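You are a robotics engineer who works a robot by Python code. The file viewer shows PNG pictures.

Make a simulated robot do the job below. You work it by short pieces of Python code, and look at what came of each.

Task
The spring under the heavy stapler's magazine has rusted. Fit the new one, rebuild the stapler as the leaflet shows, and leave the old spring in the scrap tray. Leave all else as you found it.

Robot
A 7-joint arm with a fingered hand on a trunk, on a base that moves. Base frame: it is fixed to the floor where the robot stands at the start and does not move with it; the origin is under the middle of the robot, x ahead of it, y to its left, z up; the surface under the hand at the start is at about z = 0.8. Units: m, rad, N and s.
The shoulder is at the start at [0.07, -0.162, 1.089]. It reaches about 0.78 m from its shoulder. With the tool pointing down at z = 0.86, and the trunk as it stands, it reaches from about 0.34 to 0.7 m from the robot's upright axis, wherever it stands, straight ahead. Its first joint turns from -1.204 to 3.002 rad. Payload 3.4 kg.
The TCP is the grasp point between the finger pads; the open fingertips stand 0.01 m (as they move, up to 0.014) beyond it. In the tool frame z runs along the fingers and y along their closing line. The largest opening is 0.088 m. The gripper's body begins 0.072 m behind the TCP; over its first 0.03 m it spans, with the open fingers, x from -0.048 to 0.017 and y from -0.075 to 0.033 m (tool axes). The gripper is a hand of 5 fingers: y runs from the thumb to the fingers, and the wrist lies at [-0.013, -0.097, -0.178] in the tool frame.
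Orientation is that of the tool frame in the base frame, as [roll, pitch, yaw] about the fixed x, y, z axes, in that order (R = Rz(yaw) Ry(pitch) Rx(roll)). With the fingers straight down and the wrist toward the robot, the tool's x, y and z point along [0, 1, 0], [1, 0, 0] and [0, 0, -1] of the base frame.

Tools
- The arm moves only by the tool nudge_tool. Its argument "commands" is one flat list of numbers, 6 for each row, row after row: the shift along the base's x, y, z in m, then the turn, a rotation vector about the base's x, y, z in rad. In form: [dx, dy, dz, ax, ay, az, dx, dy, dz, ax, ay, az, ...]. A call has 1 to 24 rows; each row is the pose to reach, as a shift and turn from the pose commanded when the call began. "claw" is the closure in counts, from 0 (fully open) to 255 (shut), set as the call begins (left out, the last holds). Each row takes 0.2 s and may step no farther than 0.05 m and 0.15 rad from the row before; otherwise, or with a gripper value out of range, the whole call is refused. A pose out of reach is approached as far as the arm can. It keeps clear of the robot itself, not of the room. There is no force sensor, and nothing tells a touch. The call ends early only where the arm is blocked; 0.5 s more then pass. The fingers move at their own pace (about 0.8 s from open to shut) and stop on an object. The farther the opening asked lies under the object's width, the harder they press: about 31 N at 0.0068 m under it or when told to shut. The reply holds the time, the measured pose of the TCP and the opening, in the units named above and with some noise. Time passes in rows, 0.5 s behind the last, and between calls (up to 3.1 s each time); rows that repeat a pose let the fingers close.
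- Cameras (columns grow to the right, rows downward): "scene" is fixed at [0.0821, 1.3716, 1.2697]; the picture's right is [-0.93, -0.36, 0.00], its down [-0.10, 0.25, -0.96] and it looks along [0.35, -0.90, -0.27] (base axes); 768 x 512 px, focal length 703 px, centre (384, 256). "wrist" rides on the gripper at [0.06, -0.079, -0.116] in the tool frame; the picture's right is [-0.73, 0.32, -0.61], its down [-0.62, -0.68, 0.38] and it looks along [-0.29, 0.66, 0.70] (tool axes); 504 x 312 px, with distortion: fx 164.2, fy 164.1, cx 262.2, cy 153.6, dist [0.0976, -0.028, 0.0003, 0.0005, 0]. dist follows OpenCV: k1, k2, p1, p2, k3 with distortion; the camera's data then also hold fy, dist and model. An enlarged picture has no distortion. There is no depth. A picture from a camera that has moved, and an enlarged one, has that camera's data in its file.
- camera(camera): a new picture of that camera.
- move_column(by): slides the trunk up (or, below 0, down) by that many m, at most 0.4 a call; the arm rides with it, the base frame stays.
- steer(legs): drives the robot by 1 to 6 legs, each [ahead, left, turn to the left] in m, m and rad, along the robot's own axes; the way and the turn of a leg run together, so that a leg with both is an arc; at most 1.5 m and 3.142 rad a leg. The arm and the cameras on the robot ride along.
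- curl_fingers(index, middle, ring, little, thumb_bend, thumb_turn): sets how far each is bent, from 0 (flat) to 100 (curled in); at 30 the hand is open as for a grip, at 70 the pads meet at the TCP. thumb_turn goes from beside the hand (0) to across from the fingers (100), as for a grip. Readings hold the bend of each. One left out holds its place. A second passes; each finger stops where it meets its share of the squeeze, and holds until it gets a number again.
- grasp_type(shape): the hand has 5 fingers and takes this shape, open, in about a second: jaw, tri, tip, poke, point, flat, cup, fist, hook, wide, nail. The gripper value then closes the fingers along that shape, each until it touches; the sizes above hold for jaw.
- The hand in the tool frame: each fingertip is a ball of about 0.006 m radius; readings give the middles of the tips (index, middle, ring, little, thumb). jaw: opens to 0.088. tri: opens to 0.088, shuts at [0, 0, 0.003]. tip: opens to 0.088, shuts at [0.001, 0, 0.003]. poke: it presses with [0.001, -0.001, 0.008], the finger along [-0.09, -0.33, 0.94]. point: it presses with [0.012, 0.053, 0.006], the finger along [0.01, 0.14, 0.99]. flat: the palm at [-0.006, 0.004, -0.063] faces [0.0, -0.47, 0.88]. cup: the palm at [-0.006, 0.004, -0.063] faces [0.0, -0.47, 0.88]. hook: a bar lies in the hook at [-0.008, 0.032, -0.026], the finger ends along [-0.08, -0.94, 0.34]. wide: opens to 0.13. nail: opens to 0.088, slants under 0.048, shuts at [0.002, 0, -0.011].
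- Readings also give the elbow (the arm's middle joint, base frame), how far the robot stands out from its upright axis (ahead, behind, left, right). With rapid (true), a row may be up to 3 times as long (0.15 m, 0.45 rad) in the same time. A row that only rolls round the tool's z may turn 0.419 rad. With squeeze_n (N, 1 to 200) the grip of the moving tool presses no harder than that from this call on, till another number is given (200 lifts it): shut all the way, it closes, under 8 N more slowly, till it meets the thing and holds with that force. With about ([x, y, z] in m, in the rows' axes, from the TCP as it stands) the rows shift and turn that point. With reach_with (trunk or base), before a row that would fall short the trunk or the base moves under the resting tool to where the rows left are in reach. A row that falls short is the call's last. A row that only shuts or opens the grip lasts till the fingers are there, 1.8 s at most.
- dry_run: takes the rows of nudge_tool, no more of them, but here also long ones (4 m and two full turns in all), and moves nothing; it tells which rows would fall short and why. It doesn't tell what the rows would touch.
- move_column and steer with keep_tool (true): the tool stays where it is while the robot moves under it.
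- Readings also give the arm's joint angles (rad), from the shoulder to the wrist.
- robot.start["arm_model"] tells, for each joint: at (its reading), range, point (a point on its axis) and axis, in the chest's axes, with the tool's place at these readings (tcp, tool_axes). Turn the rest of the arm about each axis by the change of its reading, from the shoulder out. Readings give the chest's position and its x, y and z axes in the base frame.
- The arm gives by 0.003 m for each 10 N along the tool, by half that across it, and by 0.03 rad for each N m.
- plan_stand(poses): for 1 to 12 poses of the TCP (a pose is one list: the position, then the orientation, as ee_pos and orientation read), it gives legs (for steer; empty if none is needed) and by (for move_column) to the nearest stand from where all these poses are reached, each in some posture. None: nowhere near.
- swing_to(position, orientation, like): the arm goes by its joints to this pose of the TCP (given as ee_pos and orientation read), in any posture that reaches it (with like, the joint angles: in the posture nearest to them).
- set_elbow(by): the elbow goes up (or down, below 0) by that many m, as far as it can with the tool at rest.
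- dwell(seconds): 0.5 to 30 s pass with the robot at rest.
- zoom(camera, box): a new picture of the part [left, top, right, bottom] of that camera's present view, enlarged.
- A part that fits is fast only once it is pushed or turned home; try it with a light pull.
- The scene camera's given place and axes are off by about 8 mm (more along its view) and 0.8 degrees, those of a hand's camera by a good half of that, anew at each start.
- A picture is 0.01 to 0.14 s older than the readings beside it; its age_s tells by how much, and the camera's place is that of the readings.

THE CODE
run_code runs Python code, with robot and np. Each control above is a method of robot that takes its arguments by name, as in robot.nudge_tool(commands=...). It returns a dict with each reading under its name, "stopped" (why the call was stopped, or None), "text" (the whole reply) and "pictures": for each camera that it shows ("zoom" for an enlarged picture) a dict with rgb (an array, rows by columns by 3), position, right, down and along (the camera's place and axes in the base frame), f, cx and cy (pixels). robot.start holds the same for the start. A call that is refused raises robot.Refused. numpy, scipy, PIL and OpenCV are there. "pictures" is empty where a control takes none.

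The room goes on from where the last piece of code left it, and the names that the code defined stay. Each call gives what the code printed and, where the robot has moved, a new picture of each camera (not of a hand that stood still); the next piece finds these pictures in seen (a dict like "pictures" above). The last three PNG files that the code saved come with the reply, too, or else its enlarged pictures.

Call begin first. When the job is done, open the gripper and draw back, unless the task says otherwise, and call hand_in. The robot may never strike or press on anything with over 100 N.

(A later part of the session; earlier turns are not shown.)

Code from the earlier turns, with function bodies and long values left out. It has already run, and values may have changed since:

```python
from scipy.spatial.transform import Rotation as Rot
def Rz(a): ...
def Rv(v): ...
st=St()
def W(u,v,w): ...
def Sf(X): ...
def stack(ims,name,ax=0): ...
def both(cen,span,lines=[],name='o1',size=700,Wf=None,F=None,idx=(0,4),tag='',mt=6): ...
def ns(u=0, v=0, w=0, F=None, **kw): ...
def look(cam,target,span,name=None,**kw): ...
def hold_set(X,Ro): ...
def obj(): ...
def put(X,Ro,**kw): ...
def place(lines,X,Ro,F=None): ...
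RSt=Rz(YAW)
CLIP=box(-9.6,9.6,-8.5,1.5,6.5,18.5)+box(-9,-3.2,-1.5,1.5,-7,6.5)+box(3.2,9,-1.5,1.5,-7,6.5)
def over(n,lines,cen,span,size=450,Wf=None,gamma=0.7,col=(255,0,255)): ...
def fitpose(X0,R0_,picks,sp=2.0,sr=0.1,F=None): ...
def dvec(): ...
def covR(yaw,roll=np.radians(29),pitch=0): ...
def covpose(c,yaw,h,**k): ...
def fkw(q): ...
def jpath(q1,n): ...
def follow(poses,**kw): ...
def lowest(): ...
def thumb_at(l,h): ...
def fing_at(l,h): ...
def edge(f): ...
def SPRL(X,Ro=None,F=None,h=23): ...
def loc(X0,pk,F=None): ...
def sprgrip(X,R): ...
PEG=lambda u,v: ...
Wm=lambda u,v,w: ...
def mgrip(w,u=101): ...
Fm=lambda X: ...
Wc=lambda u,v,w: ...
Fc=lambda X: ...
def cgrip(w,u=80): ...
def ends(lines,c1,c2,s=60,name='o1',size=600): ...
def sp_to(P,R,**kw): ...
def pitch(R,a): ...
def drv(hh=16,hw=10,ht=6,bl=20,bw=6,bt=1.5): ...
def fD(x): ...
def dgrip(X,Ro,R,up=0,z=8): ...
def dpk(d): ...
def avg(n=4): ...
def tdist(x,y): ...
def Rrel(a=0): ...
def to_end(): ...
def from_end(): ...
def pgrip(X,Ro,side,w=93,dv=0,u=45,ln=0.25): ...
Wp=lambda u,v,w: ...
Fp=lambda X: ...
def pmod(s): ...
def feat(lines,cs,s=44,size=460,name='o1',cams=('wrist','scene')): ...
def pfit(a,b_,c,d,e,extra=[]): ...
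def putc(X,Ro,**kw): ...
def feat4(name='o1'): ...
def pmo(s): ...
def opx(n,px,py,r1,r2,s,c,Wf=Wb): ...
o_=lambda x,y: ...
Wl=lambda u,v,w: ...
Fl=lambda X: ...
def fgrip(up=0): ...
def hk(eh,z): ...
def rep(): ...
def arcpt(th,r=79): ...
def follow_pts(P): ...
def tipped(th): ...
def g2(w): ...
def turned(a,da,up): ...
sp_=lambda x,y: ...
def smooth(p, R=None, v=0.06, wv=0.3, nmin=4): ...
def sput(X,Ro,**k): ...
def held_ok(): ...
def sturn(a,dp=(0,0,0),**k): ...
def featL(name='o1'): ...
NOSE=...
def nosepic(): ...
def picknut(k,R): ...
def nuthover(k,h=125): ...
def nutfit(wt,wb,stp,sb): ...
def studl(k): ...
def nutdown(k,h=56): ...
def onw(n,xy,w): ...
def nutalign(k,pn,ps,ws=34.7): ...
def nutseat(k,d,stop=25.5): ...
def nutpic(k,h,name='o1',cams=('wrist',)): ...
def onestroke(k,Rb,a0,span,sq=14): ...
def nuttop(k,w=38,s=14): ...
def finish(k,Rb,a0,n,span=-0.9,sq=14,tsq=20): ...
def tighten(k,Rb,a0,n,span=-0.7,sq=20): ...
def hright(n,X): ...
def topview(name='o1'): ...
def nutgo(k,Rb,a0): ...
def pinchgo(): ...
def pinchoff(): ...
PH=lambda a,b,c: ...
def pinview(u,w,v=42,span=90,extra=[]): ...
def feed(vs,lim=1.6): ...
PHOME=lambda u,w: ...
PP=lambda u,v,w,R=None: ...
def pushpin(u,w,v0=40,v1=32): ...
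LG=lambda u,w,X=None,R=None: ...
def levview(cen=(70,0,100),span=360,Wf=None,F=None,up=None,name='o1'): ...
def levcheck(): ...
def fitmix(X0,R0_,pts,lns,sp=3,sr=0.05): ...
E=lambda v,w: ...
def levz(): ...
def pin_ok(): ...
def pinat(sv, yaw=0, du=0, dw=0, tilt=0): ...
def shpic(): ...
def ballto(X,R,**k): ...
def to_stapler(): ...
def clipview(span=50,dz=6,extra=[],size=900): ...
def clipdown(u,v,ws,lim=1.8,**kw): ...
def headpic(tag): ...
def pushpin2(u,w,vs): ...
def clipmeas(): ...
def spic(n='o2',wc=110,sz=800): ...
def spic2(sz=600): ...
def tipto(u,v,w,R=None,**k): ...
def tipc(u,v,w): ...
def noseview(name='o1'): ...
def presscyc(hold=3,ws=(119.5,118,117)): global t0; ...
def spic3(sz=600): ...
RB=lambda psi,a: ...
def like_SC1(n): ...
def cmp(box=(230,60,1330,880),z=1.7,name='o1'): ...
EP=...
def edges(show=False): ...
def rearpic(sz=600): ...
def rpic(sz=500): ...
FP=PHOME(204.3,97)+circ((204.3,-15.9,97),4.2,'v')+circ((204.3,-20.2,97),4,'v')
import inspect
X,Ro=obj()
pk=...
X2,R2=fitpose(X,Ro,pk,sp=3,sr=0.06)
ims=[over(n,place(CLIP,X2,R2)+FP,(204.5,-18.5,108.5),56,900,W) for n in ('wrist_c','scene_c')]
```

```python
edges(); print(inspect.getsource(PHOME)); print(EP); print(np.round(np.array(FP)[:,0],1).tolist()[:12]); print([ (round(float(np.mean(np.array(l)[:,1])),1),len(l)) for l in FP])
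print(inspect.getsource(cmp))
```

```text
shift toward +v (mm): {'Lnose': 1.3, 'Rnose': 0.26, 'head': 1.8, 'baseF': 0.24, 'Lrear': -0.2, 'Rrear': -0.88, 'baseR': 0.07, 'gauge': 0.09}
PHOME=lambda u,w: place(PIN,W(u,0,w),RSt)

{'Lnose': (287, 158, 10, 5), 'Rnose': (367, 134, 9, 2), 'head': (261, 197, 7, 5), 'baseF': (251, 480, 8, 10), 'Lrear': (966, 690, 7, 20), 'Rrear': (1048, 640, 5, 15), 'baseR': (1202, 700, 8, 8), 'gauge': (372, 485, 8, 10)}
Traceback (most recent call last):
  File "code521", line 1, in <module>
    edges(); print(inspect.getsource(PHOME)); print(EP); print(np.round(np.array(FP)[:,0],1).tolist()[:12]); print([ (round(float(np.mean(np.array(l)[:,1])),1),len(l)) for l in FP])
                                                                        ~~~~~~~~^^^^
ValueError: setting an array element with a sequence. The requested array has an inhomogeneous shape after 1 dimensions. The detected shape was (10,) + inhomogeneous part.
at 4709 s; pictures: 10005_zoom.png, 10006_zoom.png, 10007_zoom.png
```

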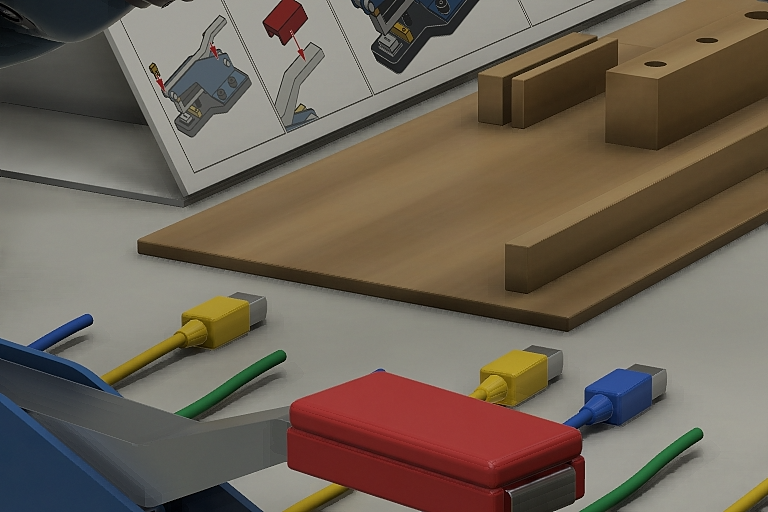

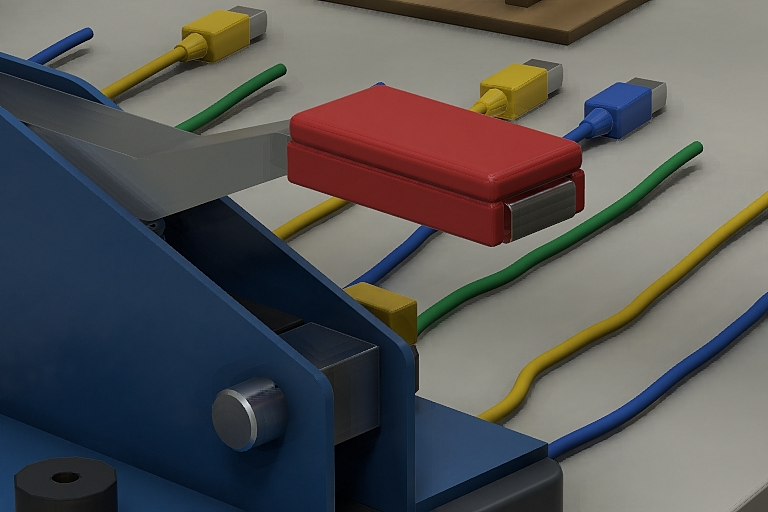

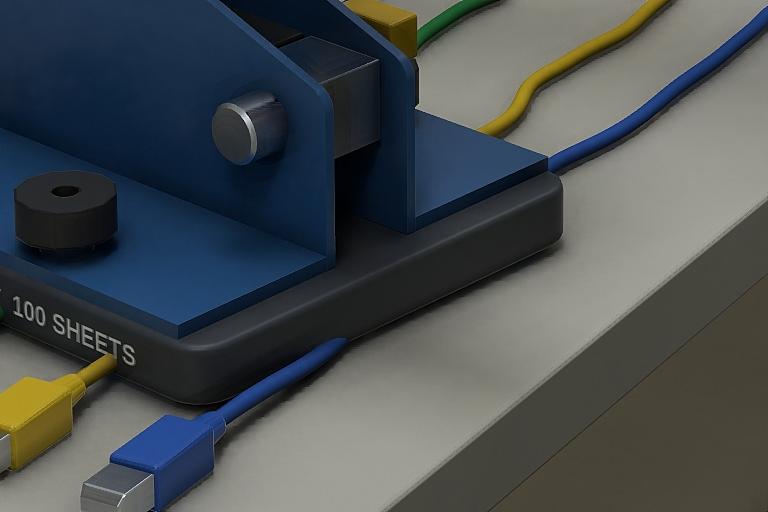

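```python
putc(W(204.4,-17.7,109),RSt,step=0.001,hold=2); print(st.dev@RSt*1000)
clipdown(204.4,-17.7,[107.5,106,105,104],lim=1.5)
clipview(56,0,FP+NOSE)
```

```text
[1.3561 0.3812 0.5165]
107.5 [-0.7  0.4  0.5] [[-0.3, 10.2, 3.0], [0.0, -11.9, 2.1]]
106 [0.  0.9 0.6] [[-0.3, 10.2, 3.0], [-0.6, -12.4, 1.0]]
105 [ 0.3 -0.1  0.4] [[1.3, 9.3, 2.8], [0.2, -13.7, 1.2]]
104 [ 0.3 -0.2  0.9] [[1.3, 9.3, 2.8], [0.0, -11.7, 1.6]]
clip [204.4 -17.7 104. ] [-0. -0. -0.] dev [ 0.3 -0.2  0.9] tips [[1.3, 9.3, 2.8], [0.0, -11.7, 1.6]]
at 4713 s; pictures: scene, wrist, o1.png
```

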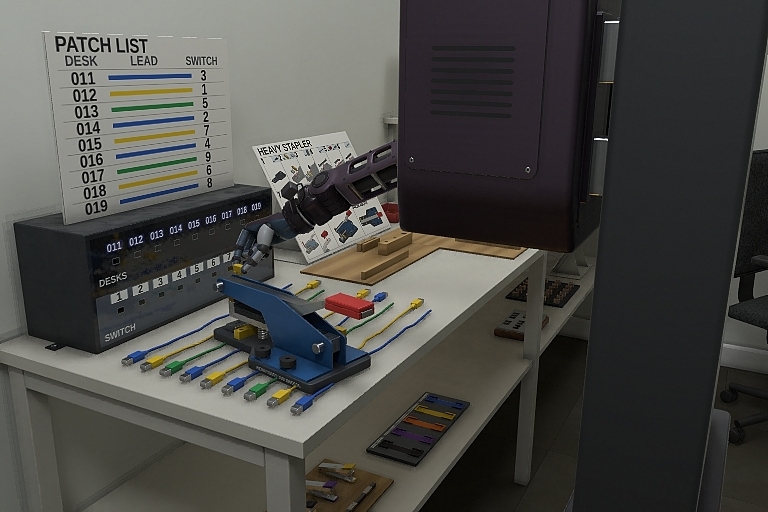

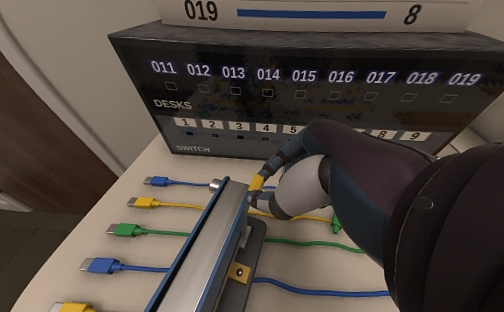

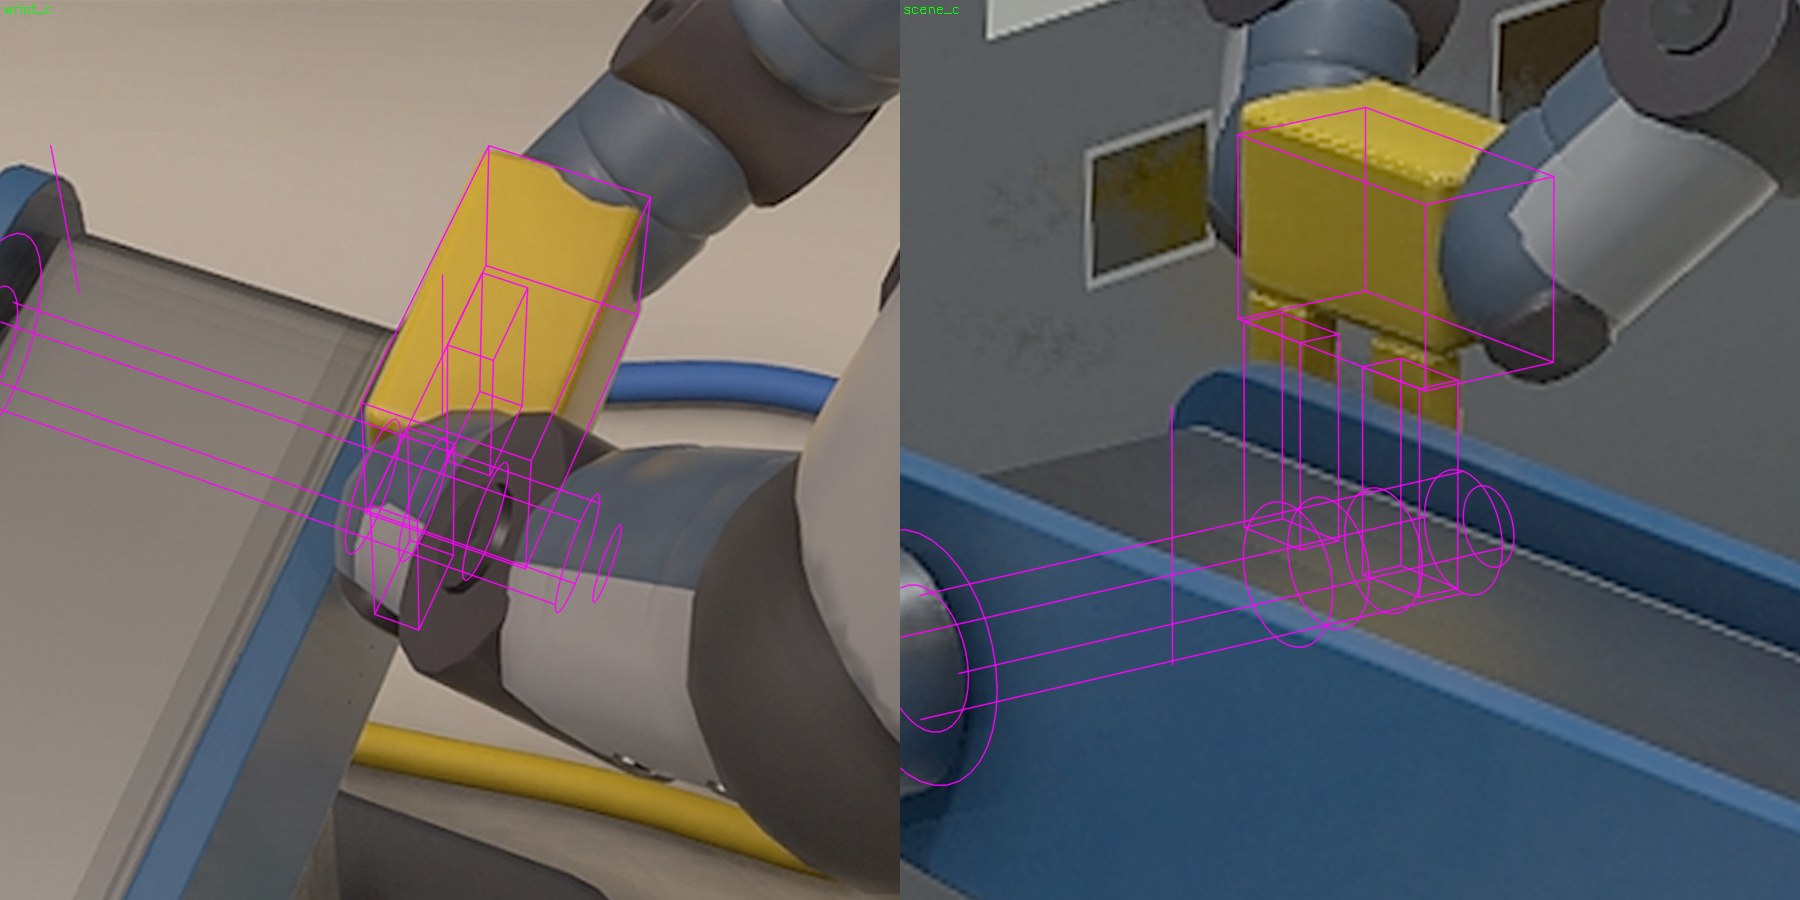

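```python
ns(0,0,6,step=0.001,hold=1,contact=True)
ns(0,0,8,step=0.002,hold=1)
ns(0,-24,0,step=0.004,hold=2)
X,Ro=obj(); print(Sf(X))
both((204,-24,104),60,place(CLIP,X,Ro)+FP+NOSE,size=900,mt=10,idx=(),tag='_c')
look('wrist',W(204,-19,97),0.036,'wrist_g',w=900,h=900,maxt=8,savef=False)
stack([over('wrist_g',[],(204,-19,97),34,900,W),over('wrist_g',FP,(204,-19,97),34,900,W)],'o2',1)
```

```text
[204.5737 -41.5763 118.1155]
at 4718 s; pictures: scene, wrist, o1.png, o2.png
```

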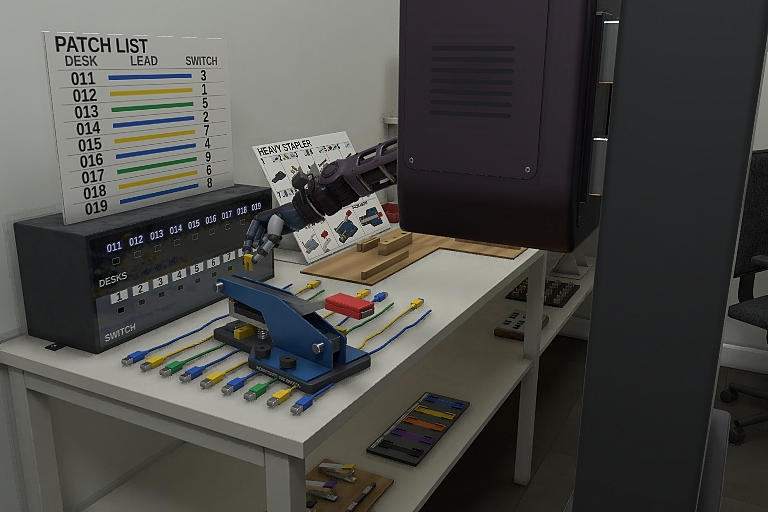

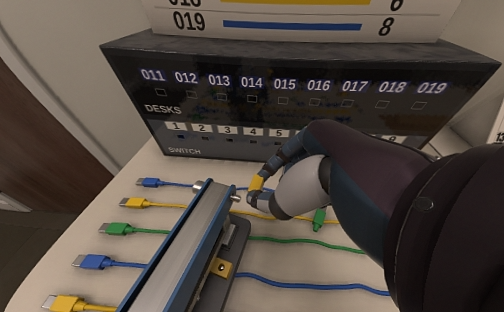

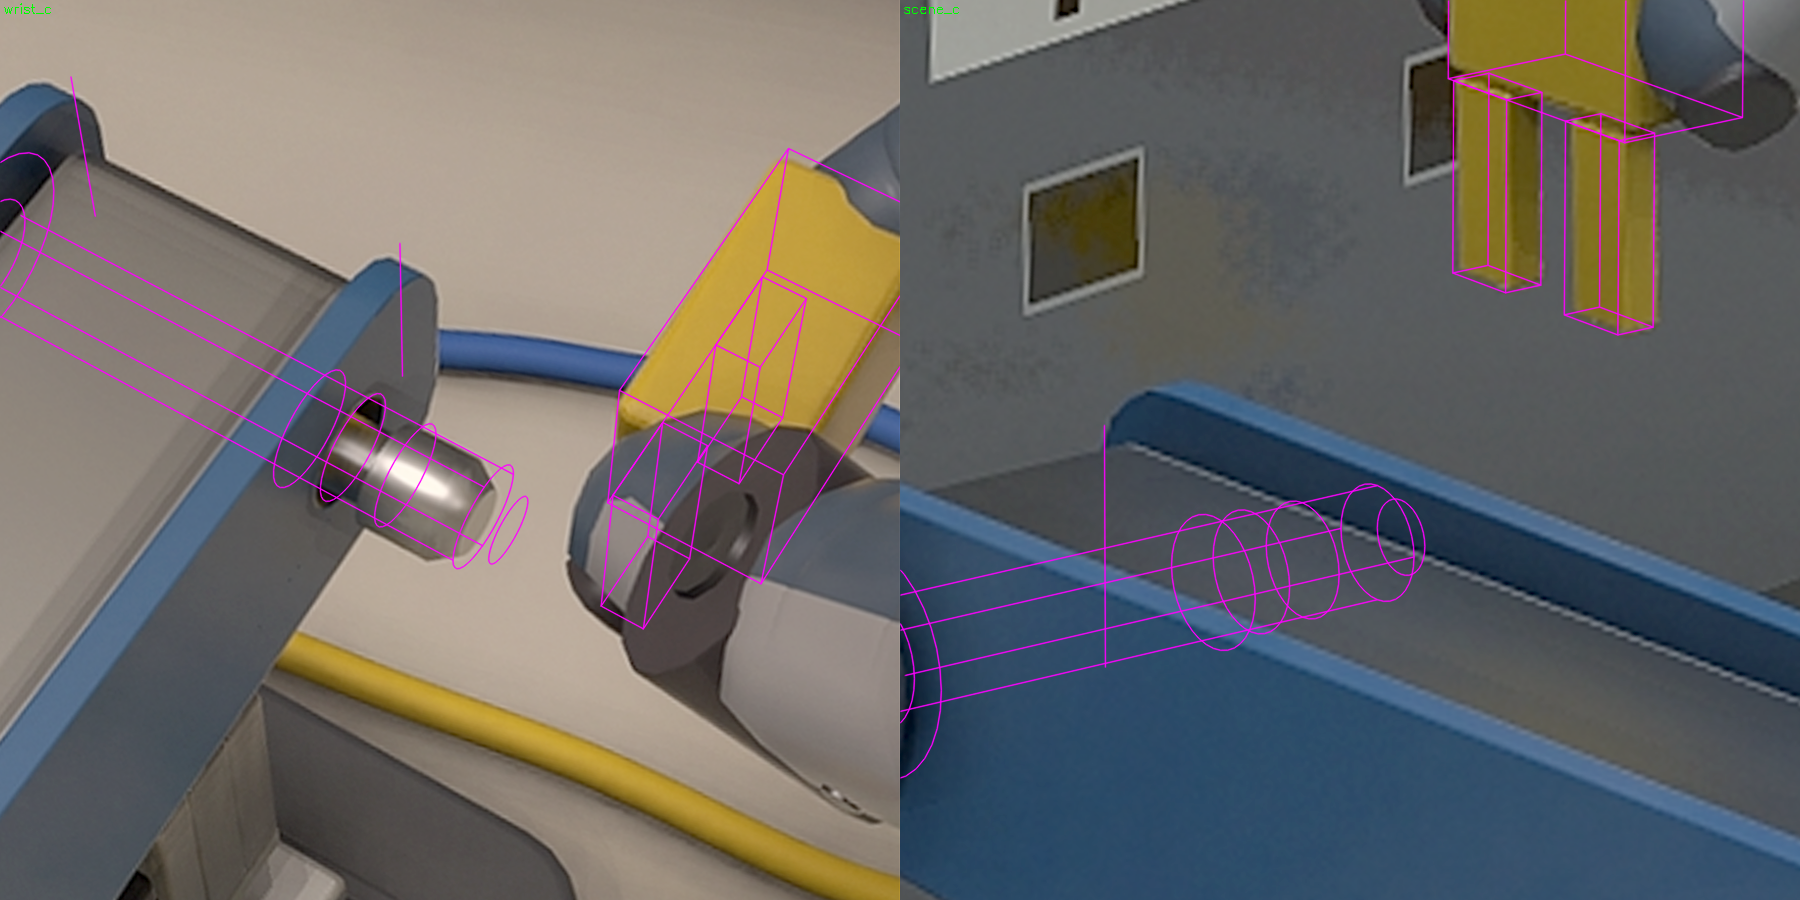

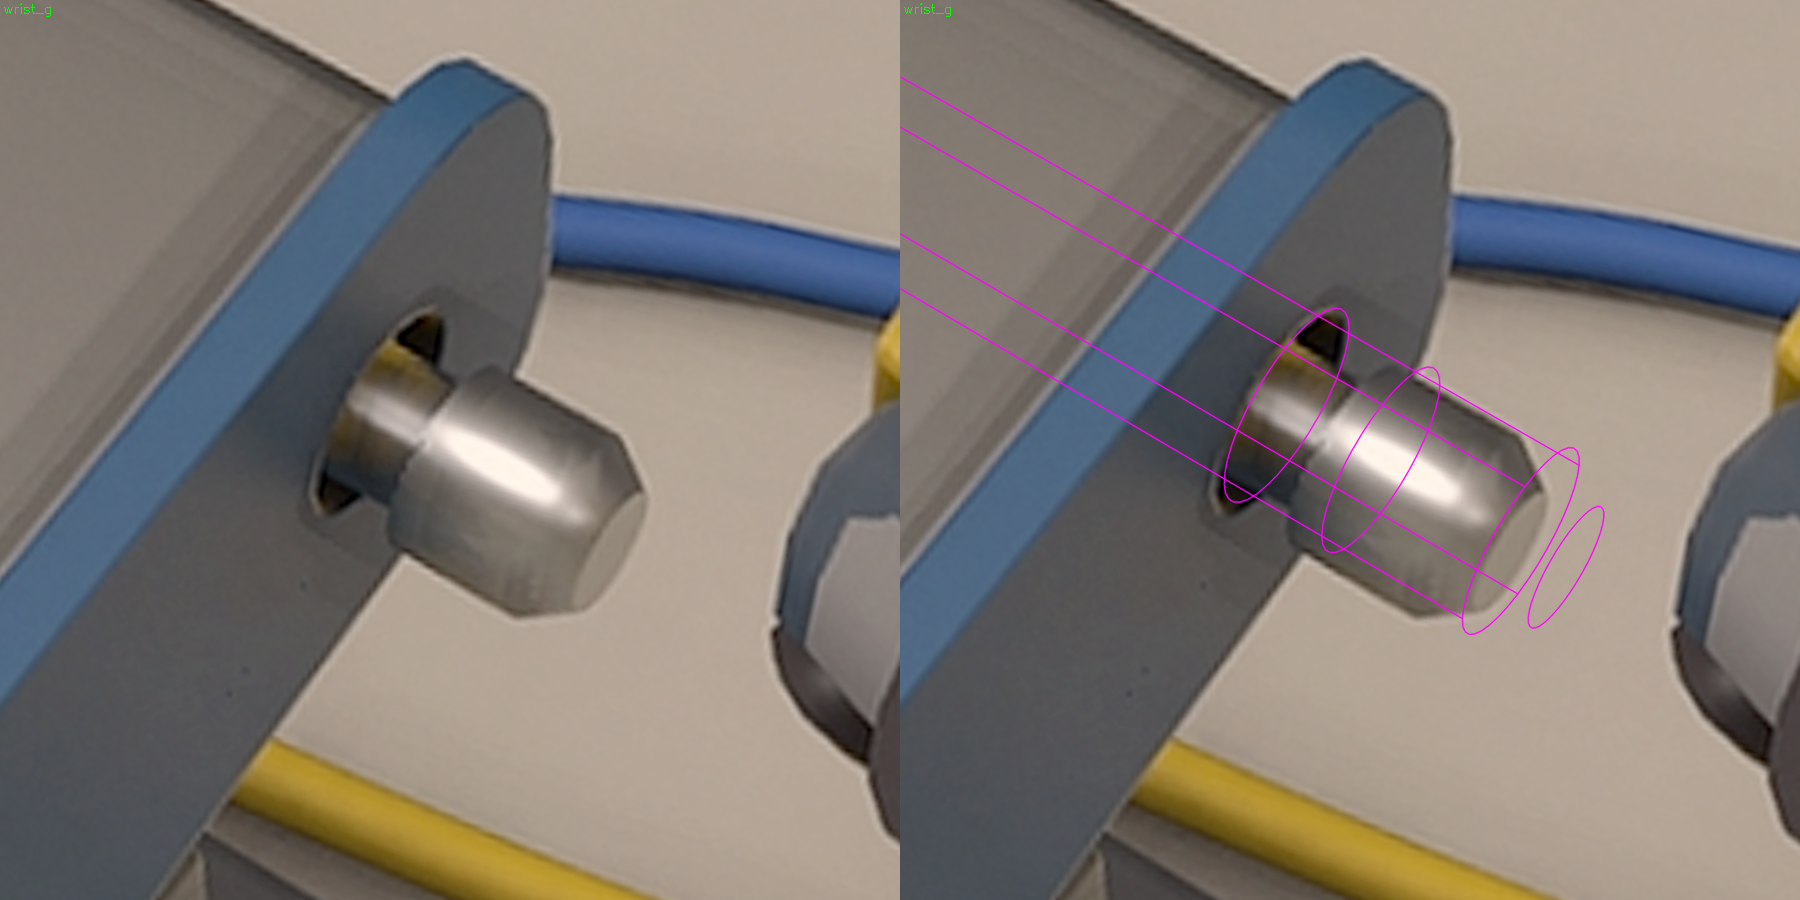

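```python
print([ (np.round(np.mean(np.array(l),0),1).tolist(),len(l)) for l in FP]); print(NOSE)
def circ(u,v,w,r): return [(u+r*np.cos(a),v,w+r*np.sin(a)) for a in np.linspace(0,2*np.pi,37)]
L=[circ(203.9,-15.8,96.8,4.4),circ(203.9,-19.1,96.8,4),circ(203.9,-24.6,96.8,4),circ(203.9,-27.2,96.8,2.6)]
a=over('wrist_g',L,(204,-19,97),24,900,W)
X,Ro=obj(); c=Sf(X)
both((c[0],c[1],c[2]+6),40,place(CLIP,X,Ro),size=900,mt=10,idx=(),tag='_c')
stack([a],'o2',1)
```

```text
[([204.4, -28.5, 97.0], 37), ([204.4, -26.5, 97.0], 37), ([204.5, 26.5, 97.0], 37), ([204.5, 15.6, 97.0], 37), ([208.3, -5.4, 97.0], 2), ([200.3, -5.4, 97.0], 2), ([204.3, -5.4, 101.0], 2), ([204.3, -5.4, 93.0], 2), ([204.4, -15.9, 97.0], 37), ([204.4, -20.2, 97.0], 37)]
[[(np.float64(208.6), np.float64(15.5), np.float64(97.0)), (np.float64(208.53011566385615), np.float64(15.5), np.float64(97.79878161726788)), (np.float64(208.32258605561518), np.float64(15.5), np.float64(98.57329265929808)), (np.float64(207.9837168574084), np.float64(15.5), np.float64(99.3)), (np.float64(207.5238044383473), np.float64(15.5), np.float64(99.95682300455807)), (np.float64(206.9568230045581), np.float64(15.5), np.float64(100.5238044383473)), (np.float64(206.3), np.float64(15.5), np.float64(100.98371685740841)), (np.float64(205.5732926592981), np.float64(15.5), np.float64(101.32258605561518)), (np.float64(204.79878161726788), np.float64(15.5), np.float64(101.53011566385615)), (np.float64(204.0), np.float64(15.5), np.float64(101.6)), (np.float64(203.20121838273212), np.float64(15.5), np.float64(101.53011566385615)), (np.float64(202.4267073407019), np.float64(15.5), np.float64(101.32258605561518)), (np.float64(201.7), np.float64(15.5), np.float64(100.98371685740842)), (np.float64(201.0431769954419), np.float64(15.5), np.float64(100.5238044383473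)), (np.float64(200.4761955616527), np.float64(15.5), np.float64(99.95682300455807)), (np.float64(200.0162831425916), np.float64(15.5), np.float64(99.3)), (np.float64(199.67741394438482), np.float64(15.5), np.float64(98.57329265929808)), (np.float64(199.46988433614385), np.float64(15.5), np.float64(97.79878161726788)), (np.float64(199.4), np.float64(15.5), np.float64(97.0)), (np.float64(199.46988433614385), np.float64(15.5), np.float64(96.20121838273212)), (np.float64(199.67741394438482), np.float64(15.5), np.float64(95.42670734070192)), (np.float64(200.0162831425916), np.float64(15.5), np.float64(94.7)), (np.float64(200.4761955616527), np.float64(15.5), np.float64(94.04317699544193)), (np.float64(201.0431769954419), np.float64(15.5), np.float64(93.4761955616527)), (np.float64(201.7), np.float64(15.5), np.float64(93.01628314259159)), (np.float64(202.4267073407019), np.float64(15.5), np.float64(92.67741394438482)), (np.float64(203.20121838273212), np.float64(15.5), np.float64(92.46988433614385)), (np.float64(204.0), np.float64(15.5), np.float64(92.4)), (np.float64(204.79878161726788), np.float64(15.5), np.float64(92.46988433614385)), (np.float64(205.57329265929806), np.float64(15.5), np.float64(92.67741394438482)), (np.float64(206.3), np.float64(15.5), np.float64(93.01628314259159)), (np.float64(206.9568230045581), np.float64(15.5), np.float64(93.4761955616527)), (np.float64(207.5238044383473), np.float64(15.5), np.float64(94.04317699544191)), (np.float64(207.9837168574084), np.float64(15.5), np.float64(94.7)), (np.float64(208.32258605561518), np.float64(15.5), np.float64(95.42670734070192)), (np.float64(208.53011566385615), np.float64(15.5), np.float64(96.20121838273212)), (np.float64(208.6), np.float64(15.5), np.float64(97.0))], [(np.float64(208.6), np.float64(-12.5), np.float64(97.0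)), (np.float64(208.53011566385615), np.float64(-12.5), np.float64(97.79878161726788)), (np.float64(208.32258605561518), np.float64(-12.5), np.float64(98.57329265929808)), (np.float64(207.9837168574084), np.float64(-12.5), np.float64(99.3)), (np.float64(207.5238044383473), np.float64(-12.5), np.float64(99.95682300455807)), (np.float64(206.9568230045581), np.float64(-12.5), np.float64(100.5238044383473)), (np.float64(206.3), np.float64(-12.5), np.float64(100.98371685740841)), (np.float64(205.5732926592981), np.float64(-12.5), np.float64(101.32258605561518)), (np.float64(204.79878161726788), np.float64(-12.5), np.float64(101.53011566385615)), (np.float64(204.0), np.float64(-12.5), np.float64(101.6)), (np.float64(203.20121838273212), np.float64(-12.5), np.float64(101.53011566385615)), (np.float64(202.4267073407019), np.float64(-12.5), np.float64(101.32258605561518)), (np.float64(201.7), np.float64(-12.5), np.float64(100.98371685740842)), (np.float64(201.0431769954419), np.float64(-12.5), np.float64(100.5238044383473)), (np.float64(200.4761955616527), np.float64(-12.5), np.float64(99.95682300455807)), (np.float64(200.0162831425916), np.float64(-12.5), np.float64(99.3)), (np.float64(199.67741394438482), np.float64(-12.5), np.float64(98.57329265929808)), (np.float64(199.46988433614385), np.float64(-12.5), np.float64(97.79878161726788)), (np.float64(199.4), np.float64(-12.5), np.float64(97.0)), (np.float64(199.46988433614385), np.float64(-12.5), np.float64(96.20121838273212)), (np.float64(199.67741394438482), np.float64(-12.5), np.float64(95.42670734070192)), (np.float64(200.0162831425916), np.float64(-12.5), np.float64(94.7)), (np.float64(200.4761955616527), np.float64(-12.5), np.float64(94.04317699544193)), (np.float64(201.0431769954419), np.float64(-12.5), np.float64(93.4761955616527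)), (np.float64(201.7), np.float64(-12.5), np.float64(93.01628314259159)), (np.float64(202.4267073407019), np.float64(-12.5), np.float64(92.67741394438482)), (np.float64(203.20121838273212), np.float64(-12.5), np.float64(92.46988433614385)), (np.float64(204.0), np.float64(-12.5), np.float64(92.4)), (np.float64(204.79878161726788), np.float64(-12.5), np.float64(92.46988433614385)), (np.float64(205.57329265929806), np.float64(-12.5), np.float64(92.67741394438482)), (np.float64(206.3), np.float64(-12.5), np.float64(93.01628314259159)), (np.float64(206.9568230045581), np.float64(-12.5), np.float64(93.4761955616527)), (np.float64(207.5238044383473), np.float64(-12.5), np.float64(94.04317699544191)), (np.float64(207.9837168574084), np.float64(-12.5), np.float64(94.7)), (np.float64(208.32258605561518), np.float64(-12.5), np.float64(95.42670734070192)), (np.float64(208.53011566385615), np.float64(-12.5), np.float64(96.20121838273212)), (np.float64(208.6), np.float64(-12.5), np.float64(97.0))], [(216, 15.5, 105), (216, 15.5, 88)], [(216, -12.5, 105), (216, -12.5, 88)]]
at 4718 s; pictures: o1.png, o2.png
```

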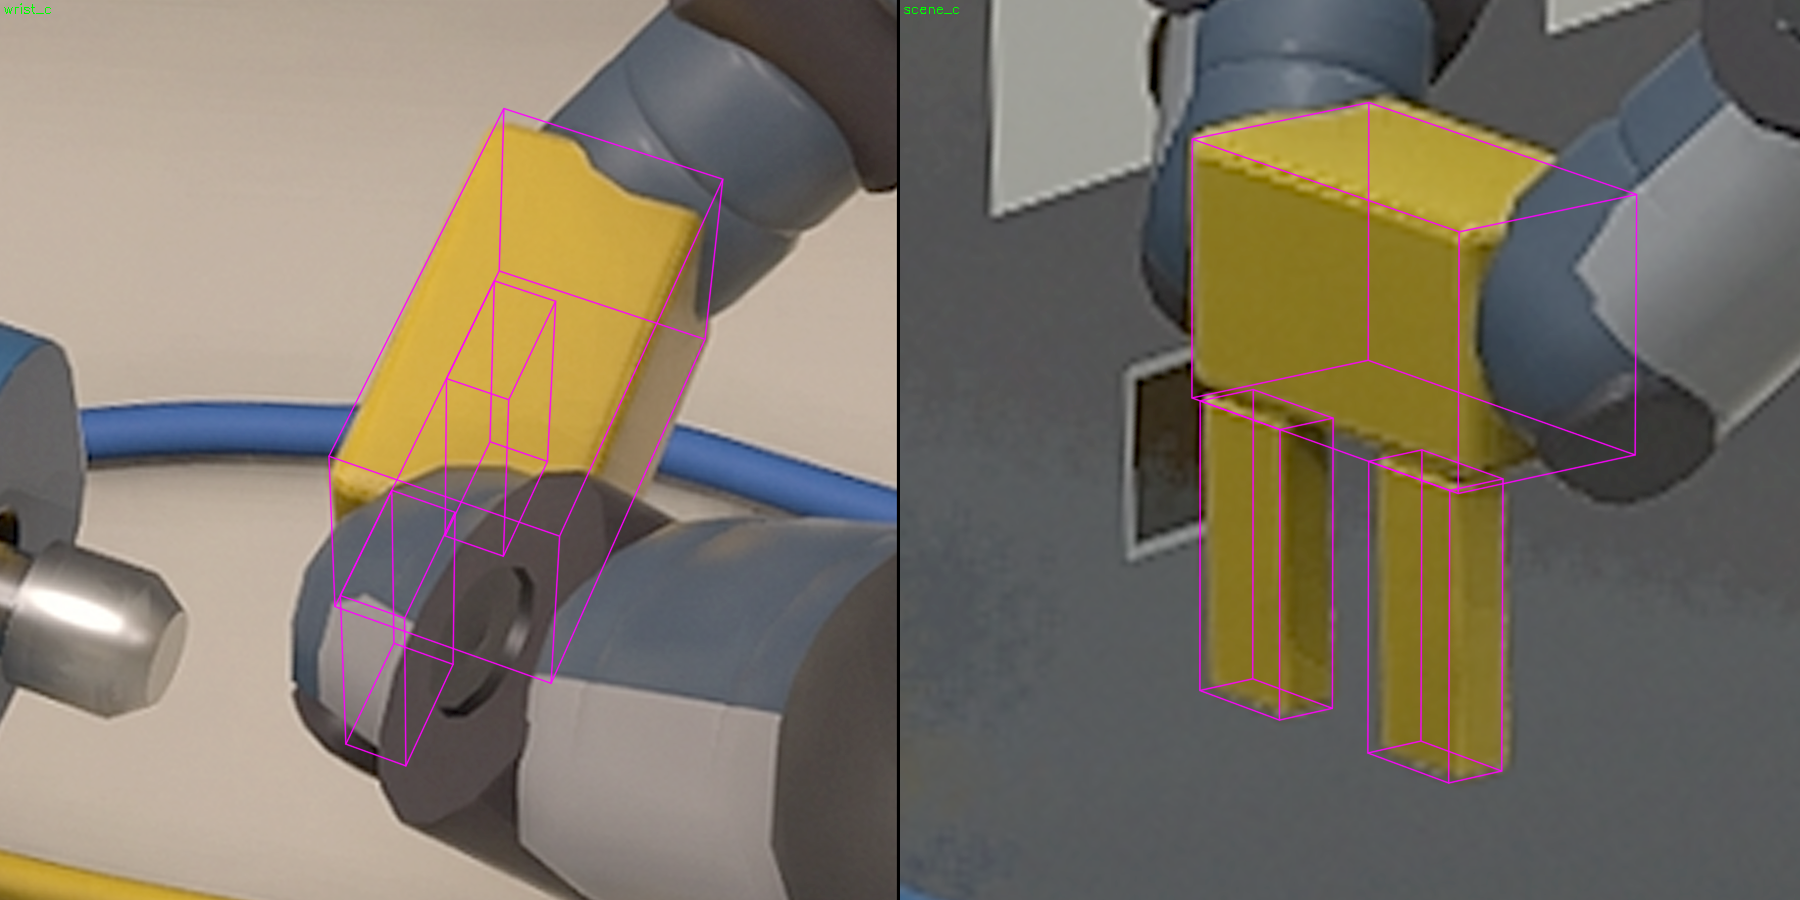

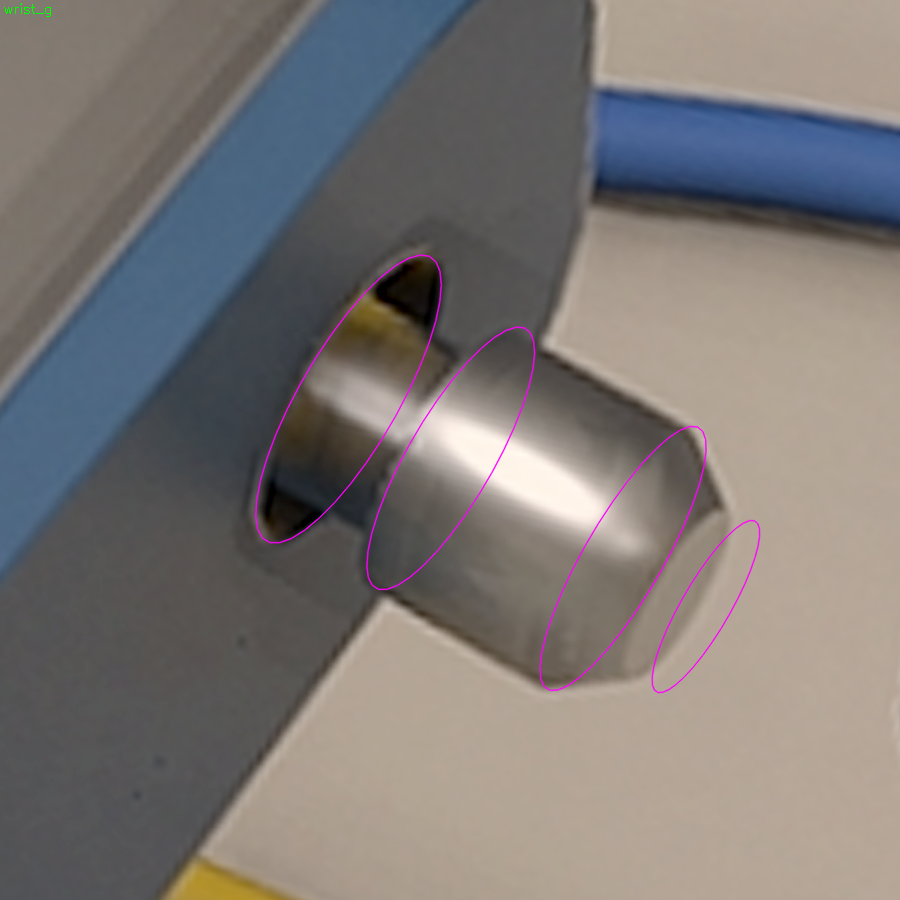

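```python
X,Ro=obj(); hold_set(X,RSt@Rz(np.radians(1.1))@RSt.T@Ro)
def Rtl(a): return RSt@Rv(np.array([np.radians(a),0,0]))
sput(W(204.4,-21,118),Rtl(5))
put(W(204.4,-21,109.5),Rtl(5),step=0.002,hold=2)
putc(W(204.4,-16.9,109.5),Rtl(5),step=0.001,hold=2); print(st.dev@RSt*1000)
clipview(50,0,FP)
```

```text
[ 0.4217  0.2147 -0.265 ]
clip [204.4 -16.9 109.5] [ 5. -0. -0.] dev [ 0.4  0.2 -0.3] tips [[1.3, 9.3, 2.8], [0.6, -12.1, 1.8]]
at 4722 s; pictures: scene, wrist, o1.png
```

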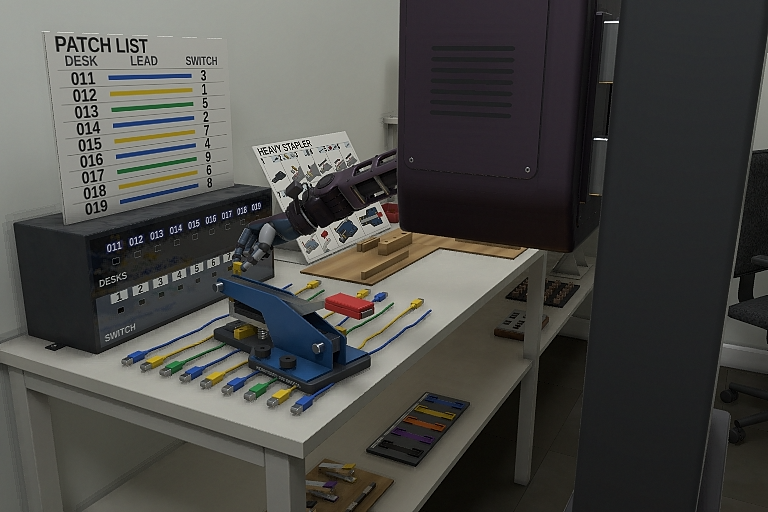

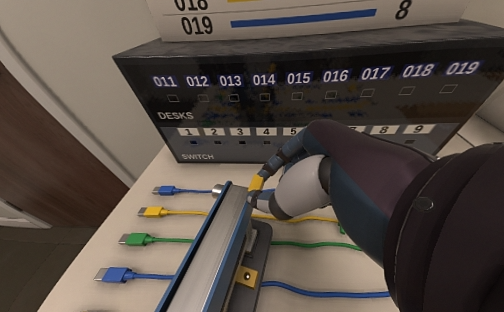

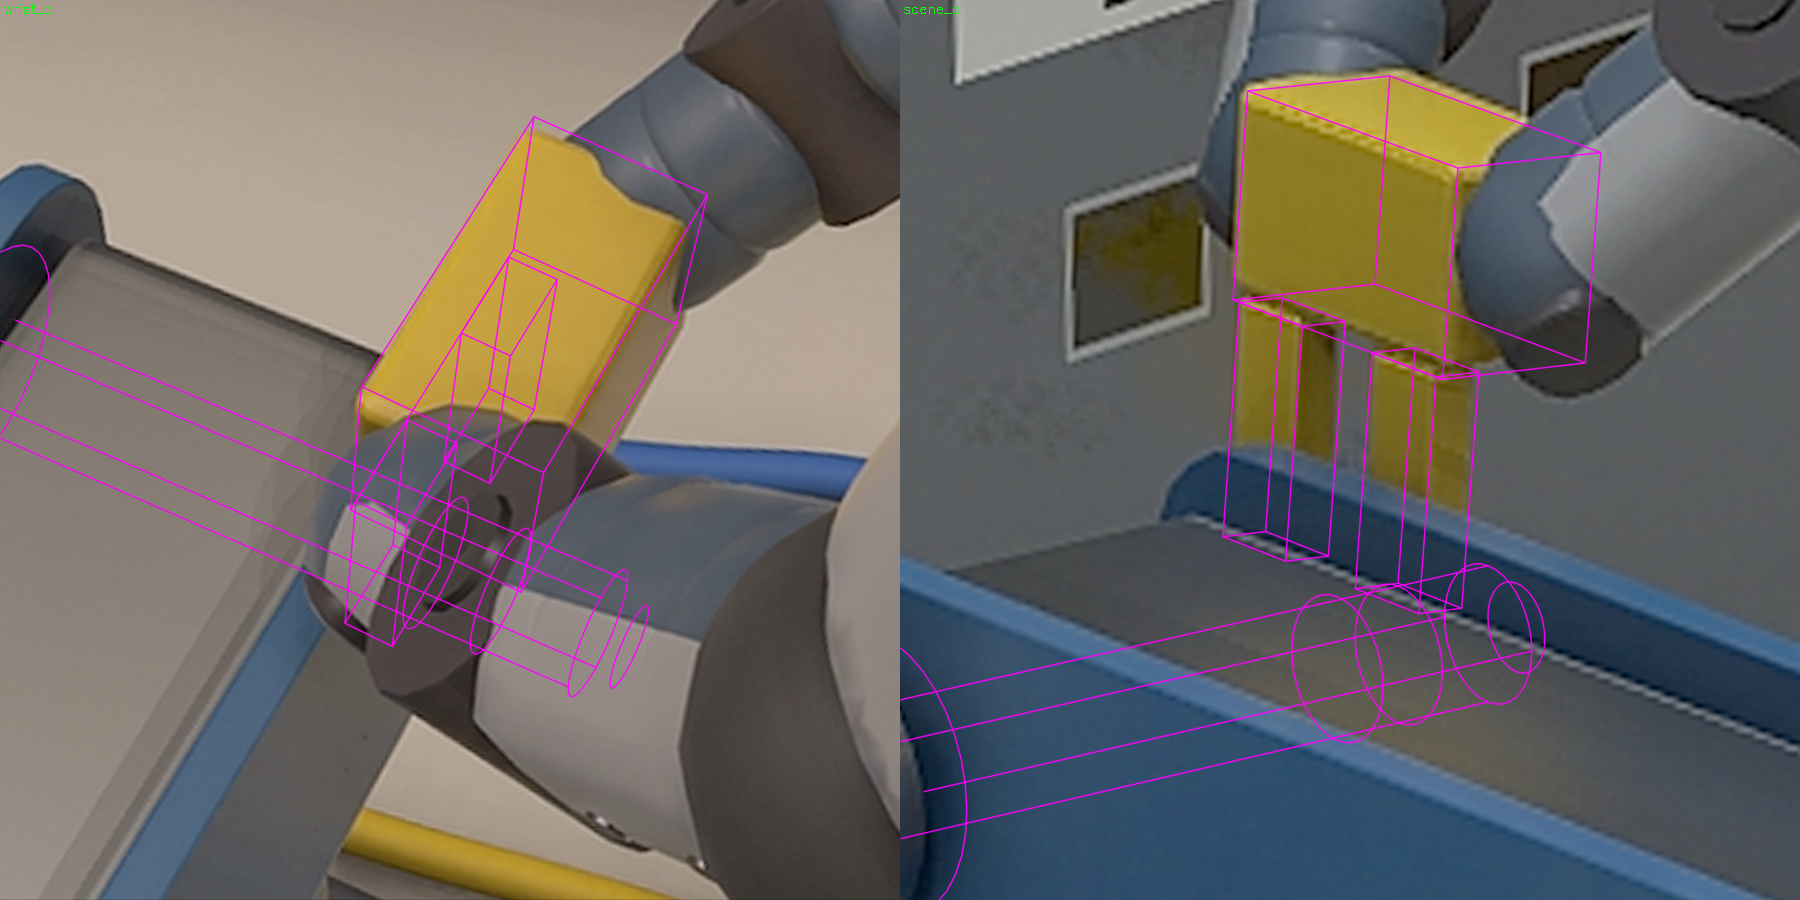

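```python
def clipdown2(u,v,a,ws,lim=1.8,**kw):
    for w in ws:
        putc(W(u,v,w),Rtl(a),step=0.001,hold=1,**kw); d=st.dev@RSt*1000; t=np.array(st.r['fingertips'])[[0,4]]*1000
        print(w,d.round(1),t.round(1).tolist())
        if d[2]>lim or t[0,1]-t[1,1]<15: break
clipdown2(204.2,-16.6,5,[108,106.5,105.2,104])
clipview(50,0,FP)
```

```text
108 [ 0.2  0.2 -0.3] [[1.3, 9.3, 2.8], [0.6, -12.1, 1.8]]
106.5 [ 0.4 -0.3  0.6] [[1.3, 9.3, 2.8], [0.6, -12.1, 1.8]]
105.2 [ 0.1 -0.   0.5] [[1.3, 9.3, 2.8], [0.6, -12.1, 1.8]]
104 [ 0.6 -0.8  0.9] [[1.3, 9.3, 2.8], [0.6, -12.1, 1.8]]
clip [204.2 -16.6 104. ] [ 5. -0. -0.] dev [ 0.6 -0.8  0.9] tips [[1.3, 9.3, 2.8], [0.6, -12.1, 1.8]]
at 4725 s; pictures: scene, wrist, o1.png
```

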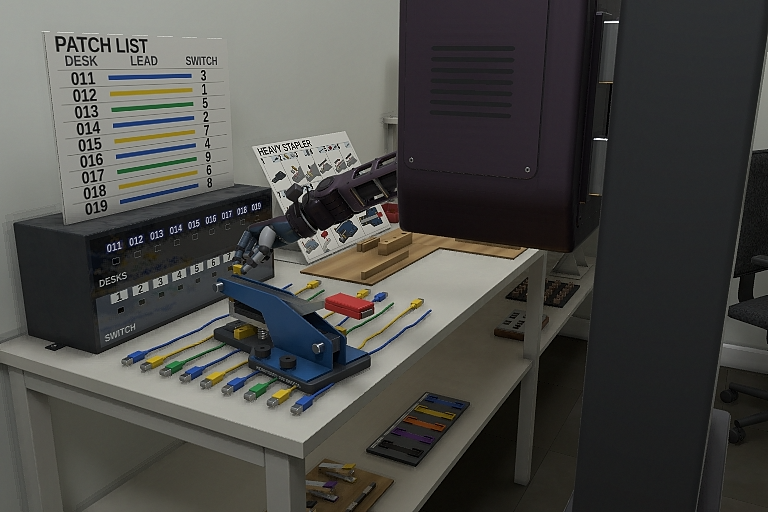

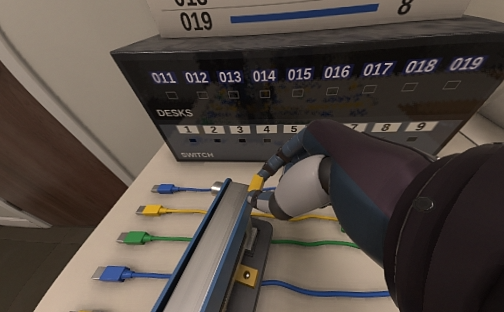

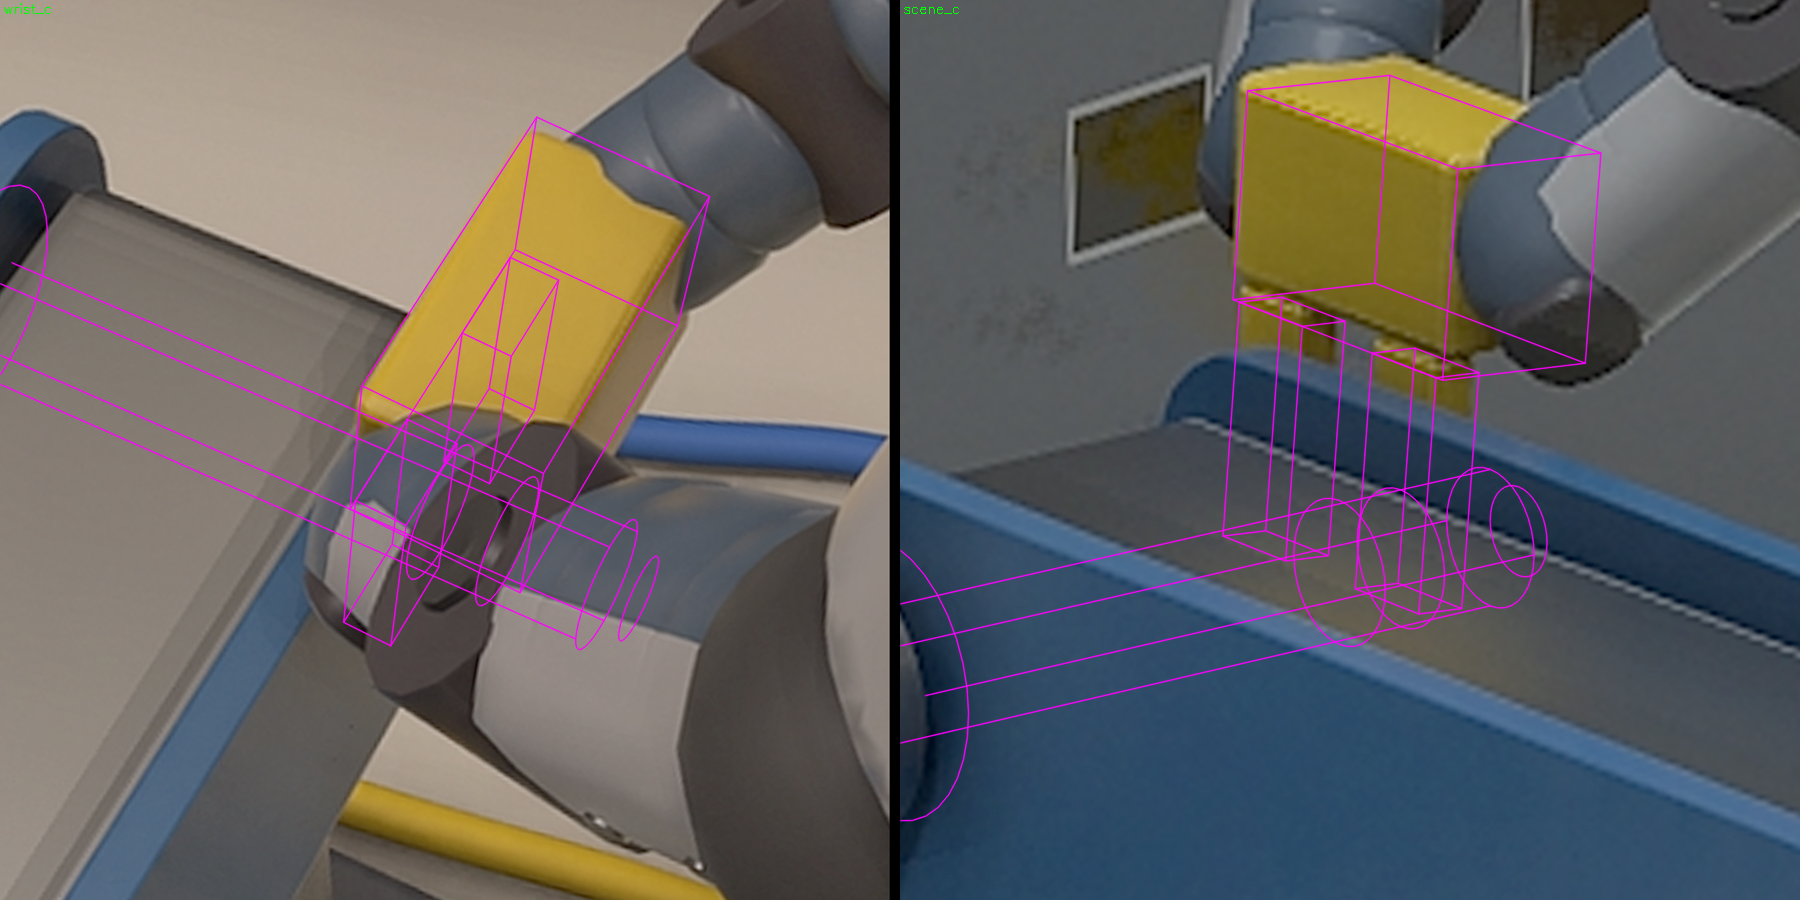

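```python
clipdown2(203.9,-16.8,4,[103.2,102.2])
clipview(50,0,FP)
```

```text
103.2 [ 0.6  0.5 -0.7] [[1.3, 9.3, 2.8], [0.6, -12.1, 1.8]]
102.2 [ 0.3 -0.1 -0.9] [[1.3, 9.3, 2.8], [0.6, -12.1, 1.8]]
clip [203.9 -16.8 102.2] [ 4.  0. -0.] dev [ 0.3 -0.1 -0.9] tips [[1.3, 9.3, 2.8], [0.6, -12.1, 1.8]]
at 4726 s; pictures: scene, wrist, o1.png
```

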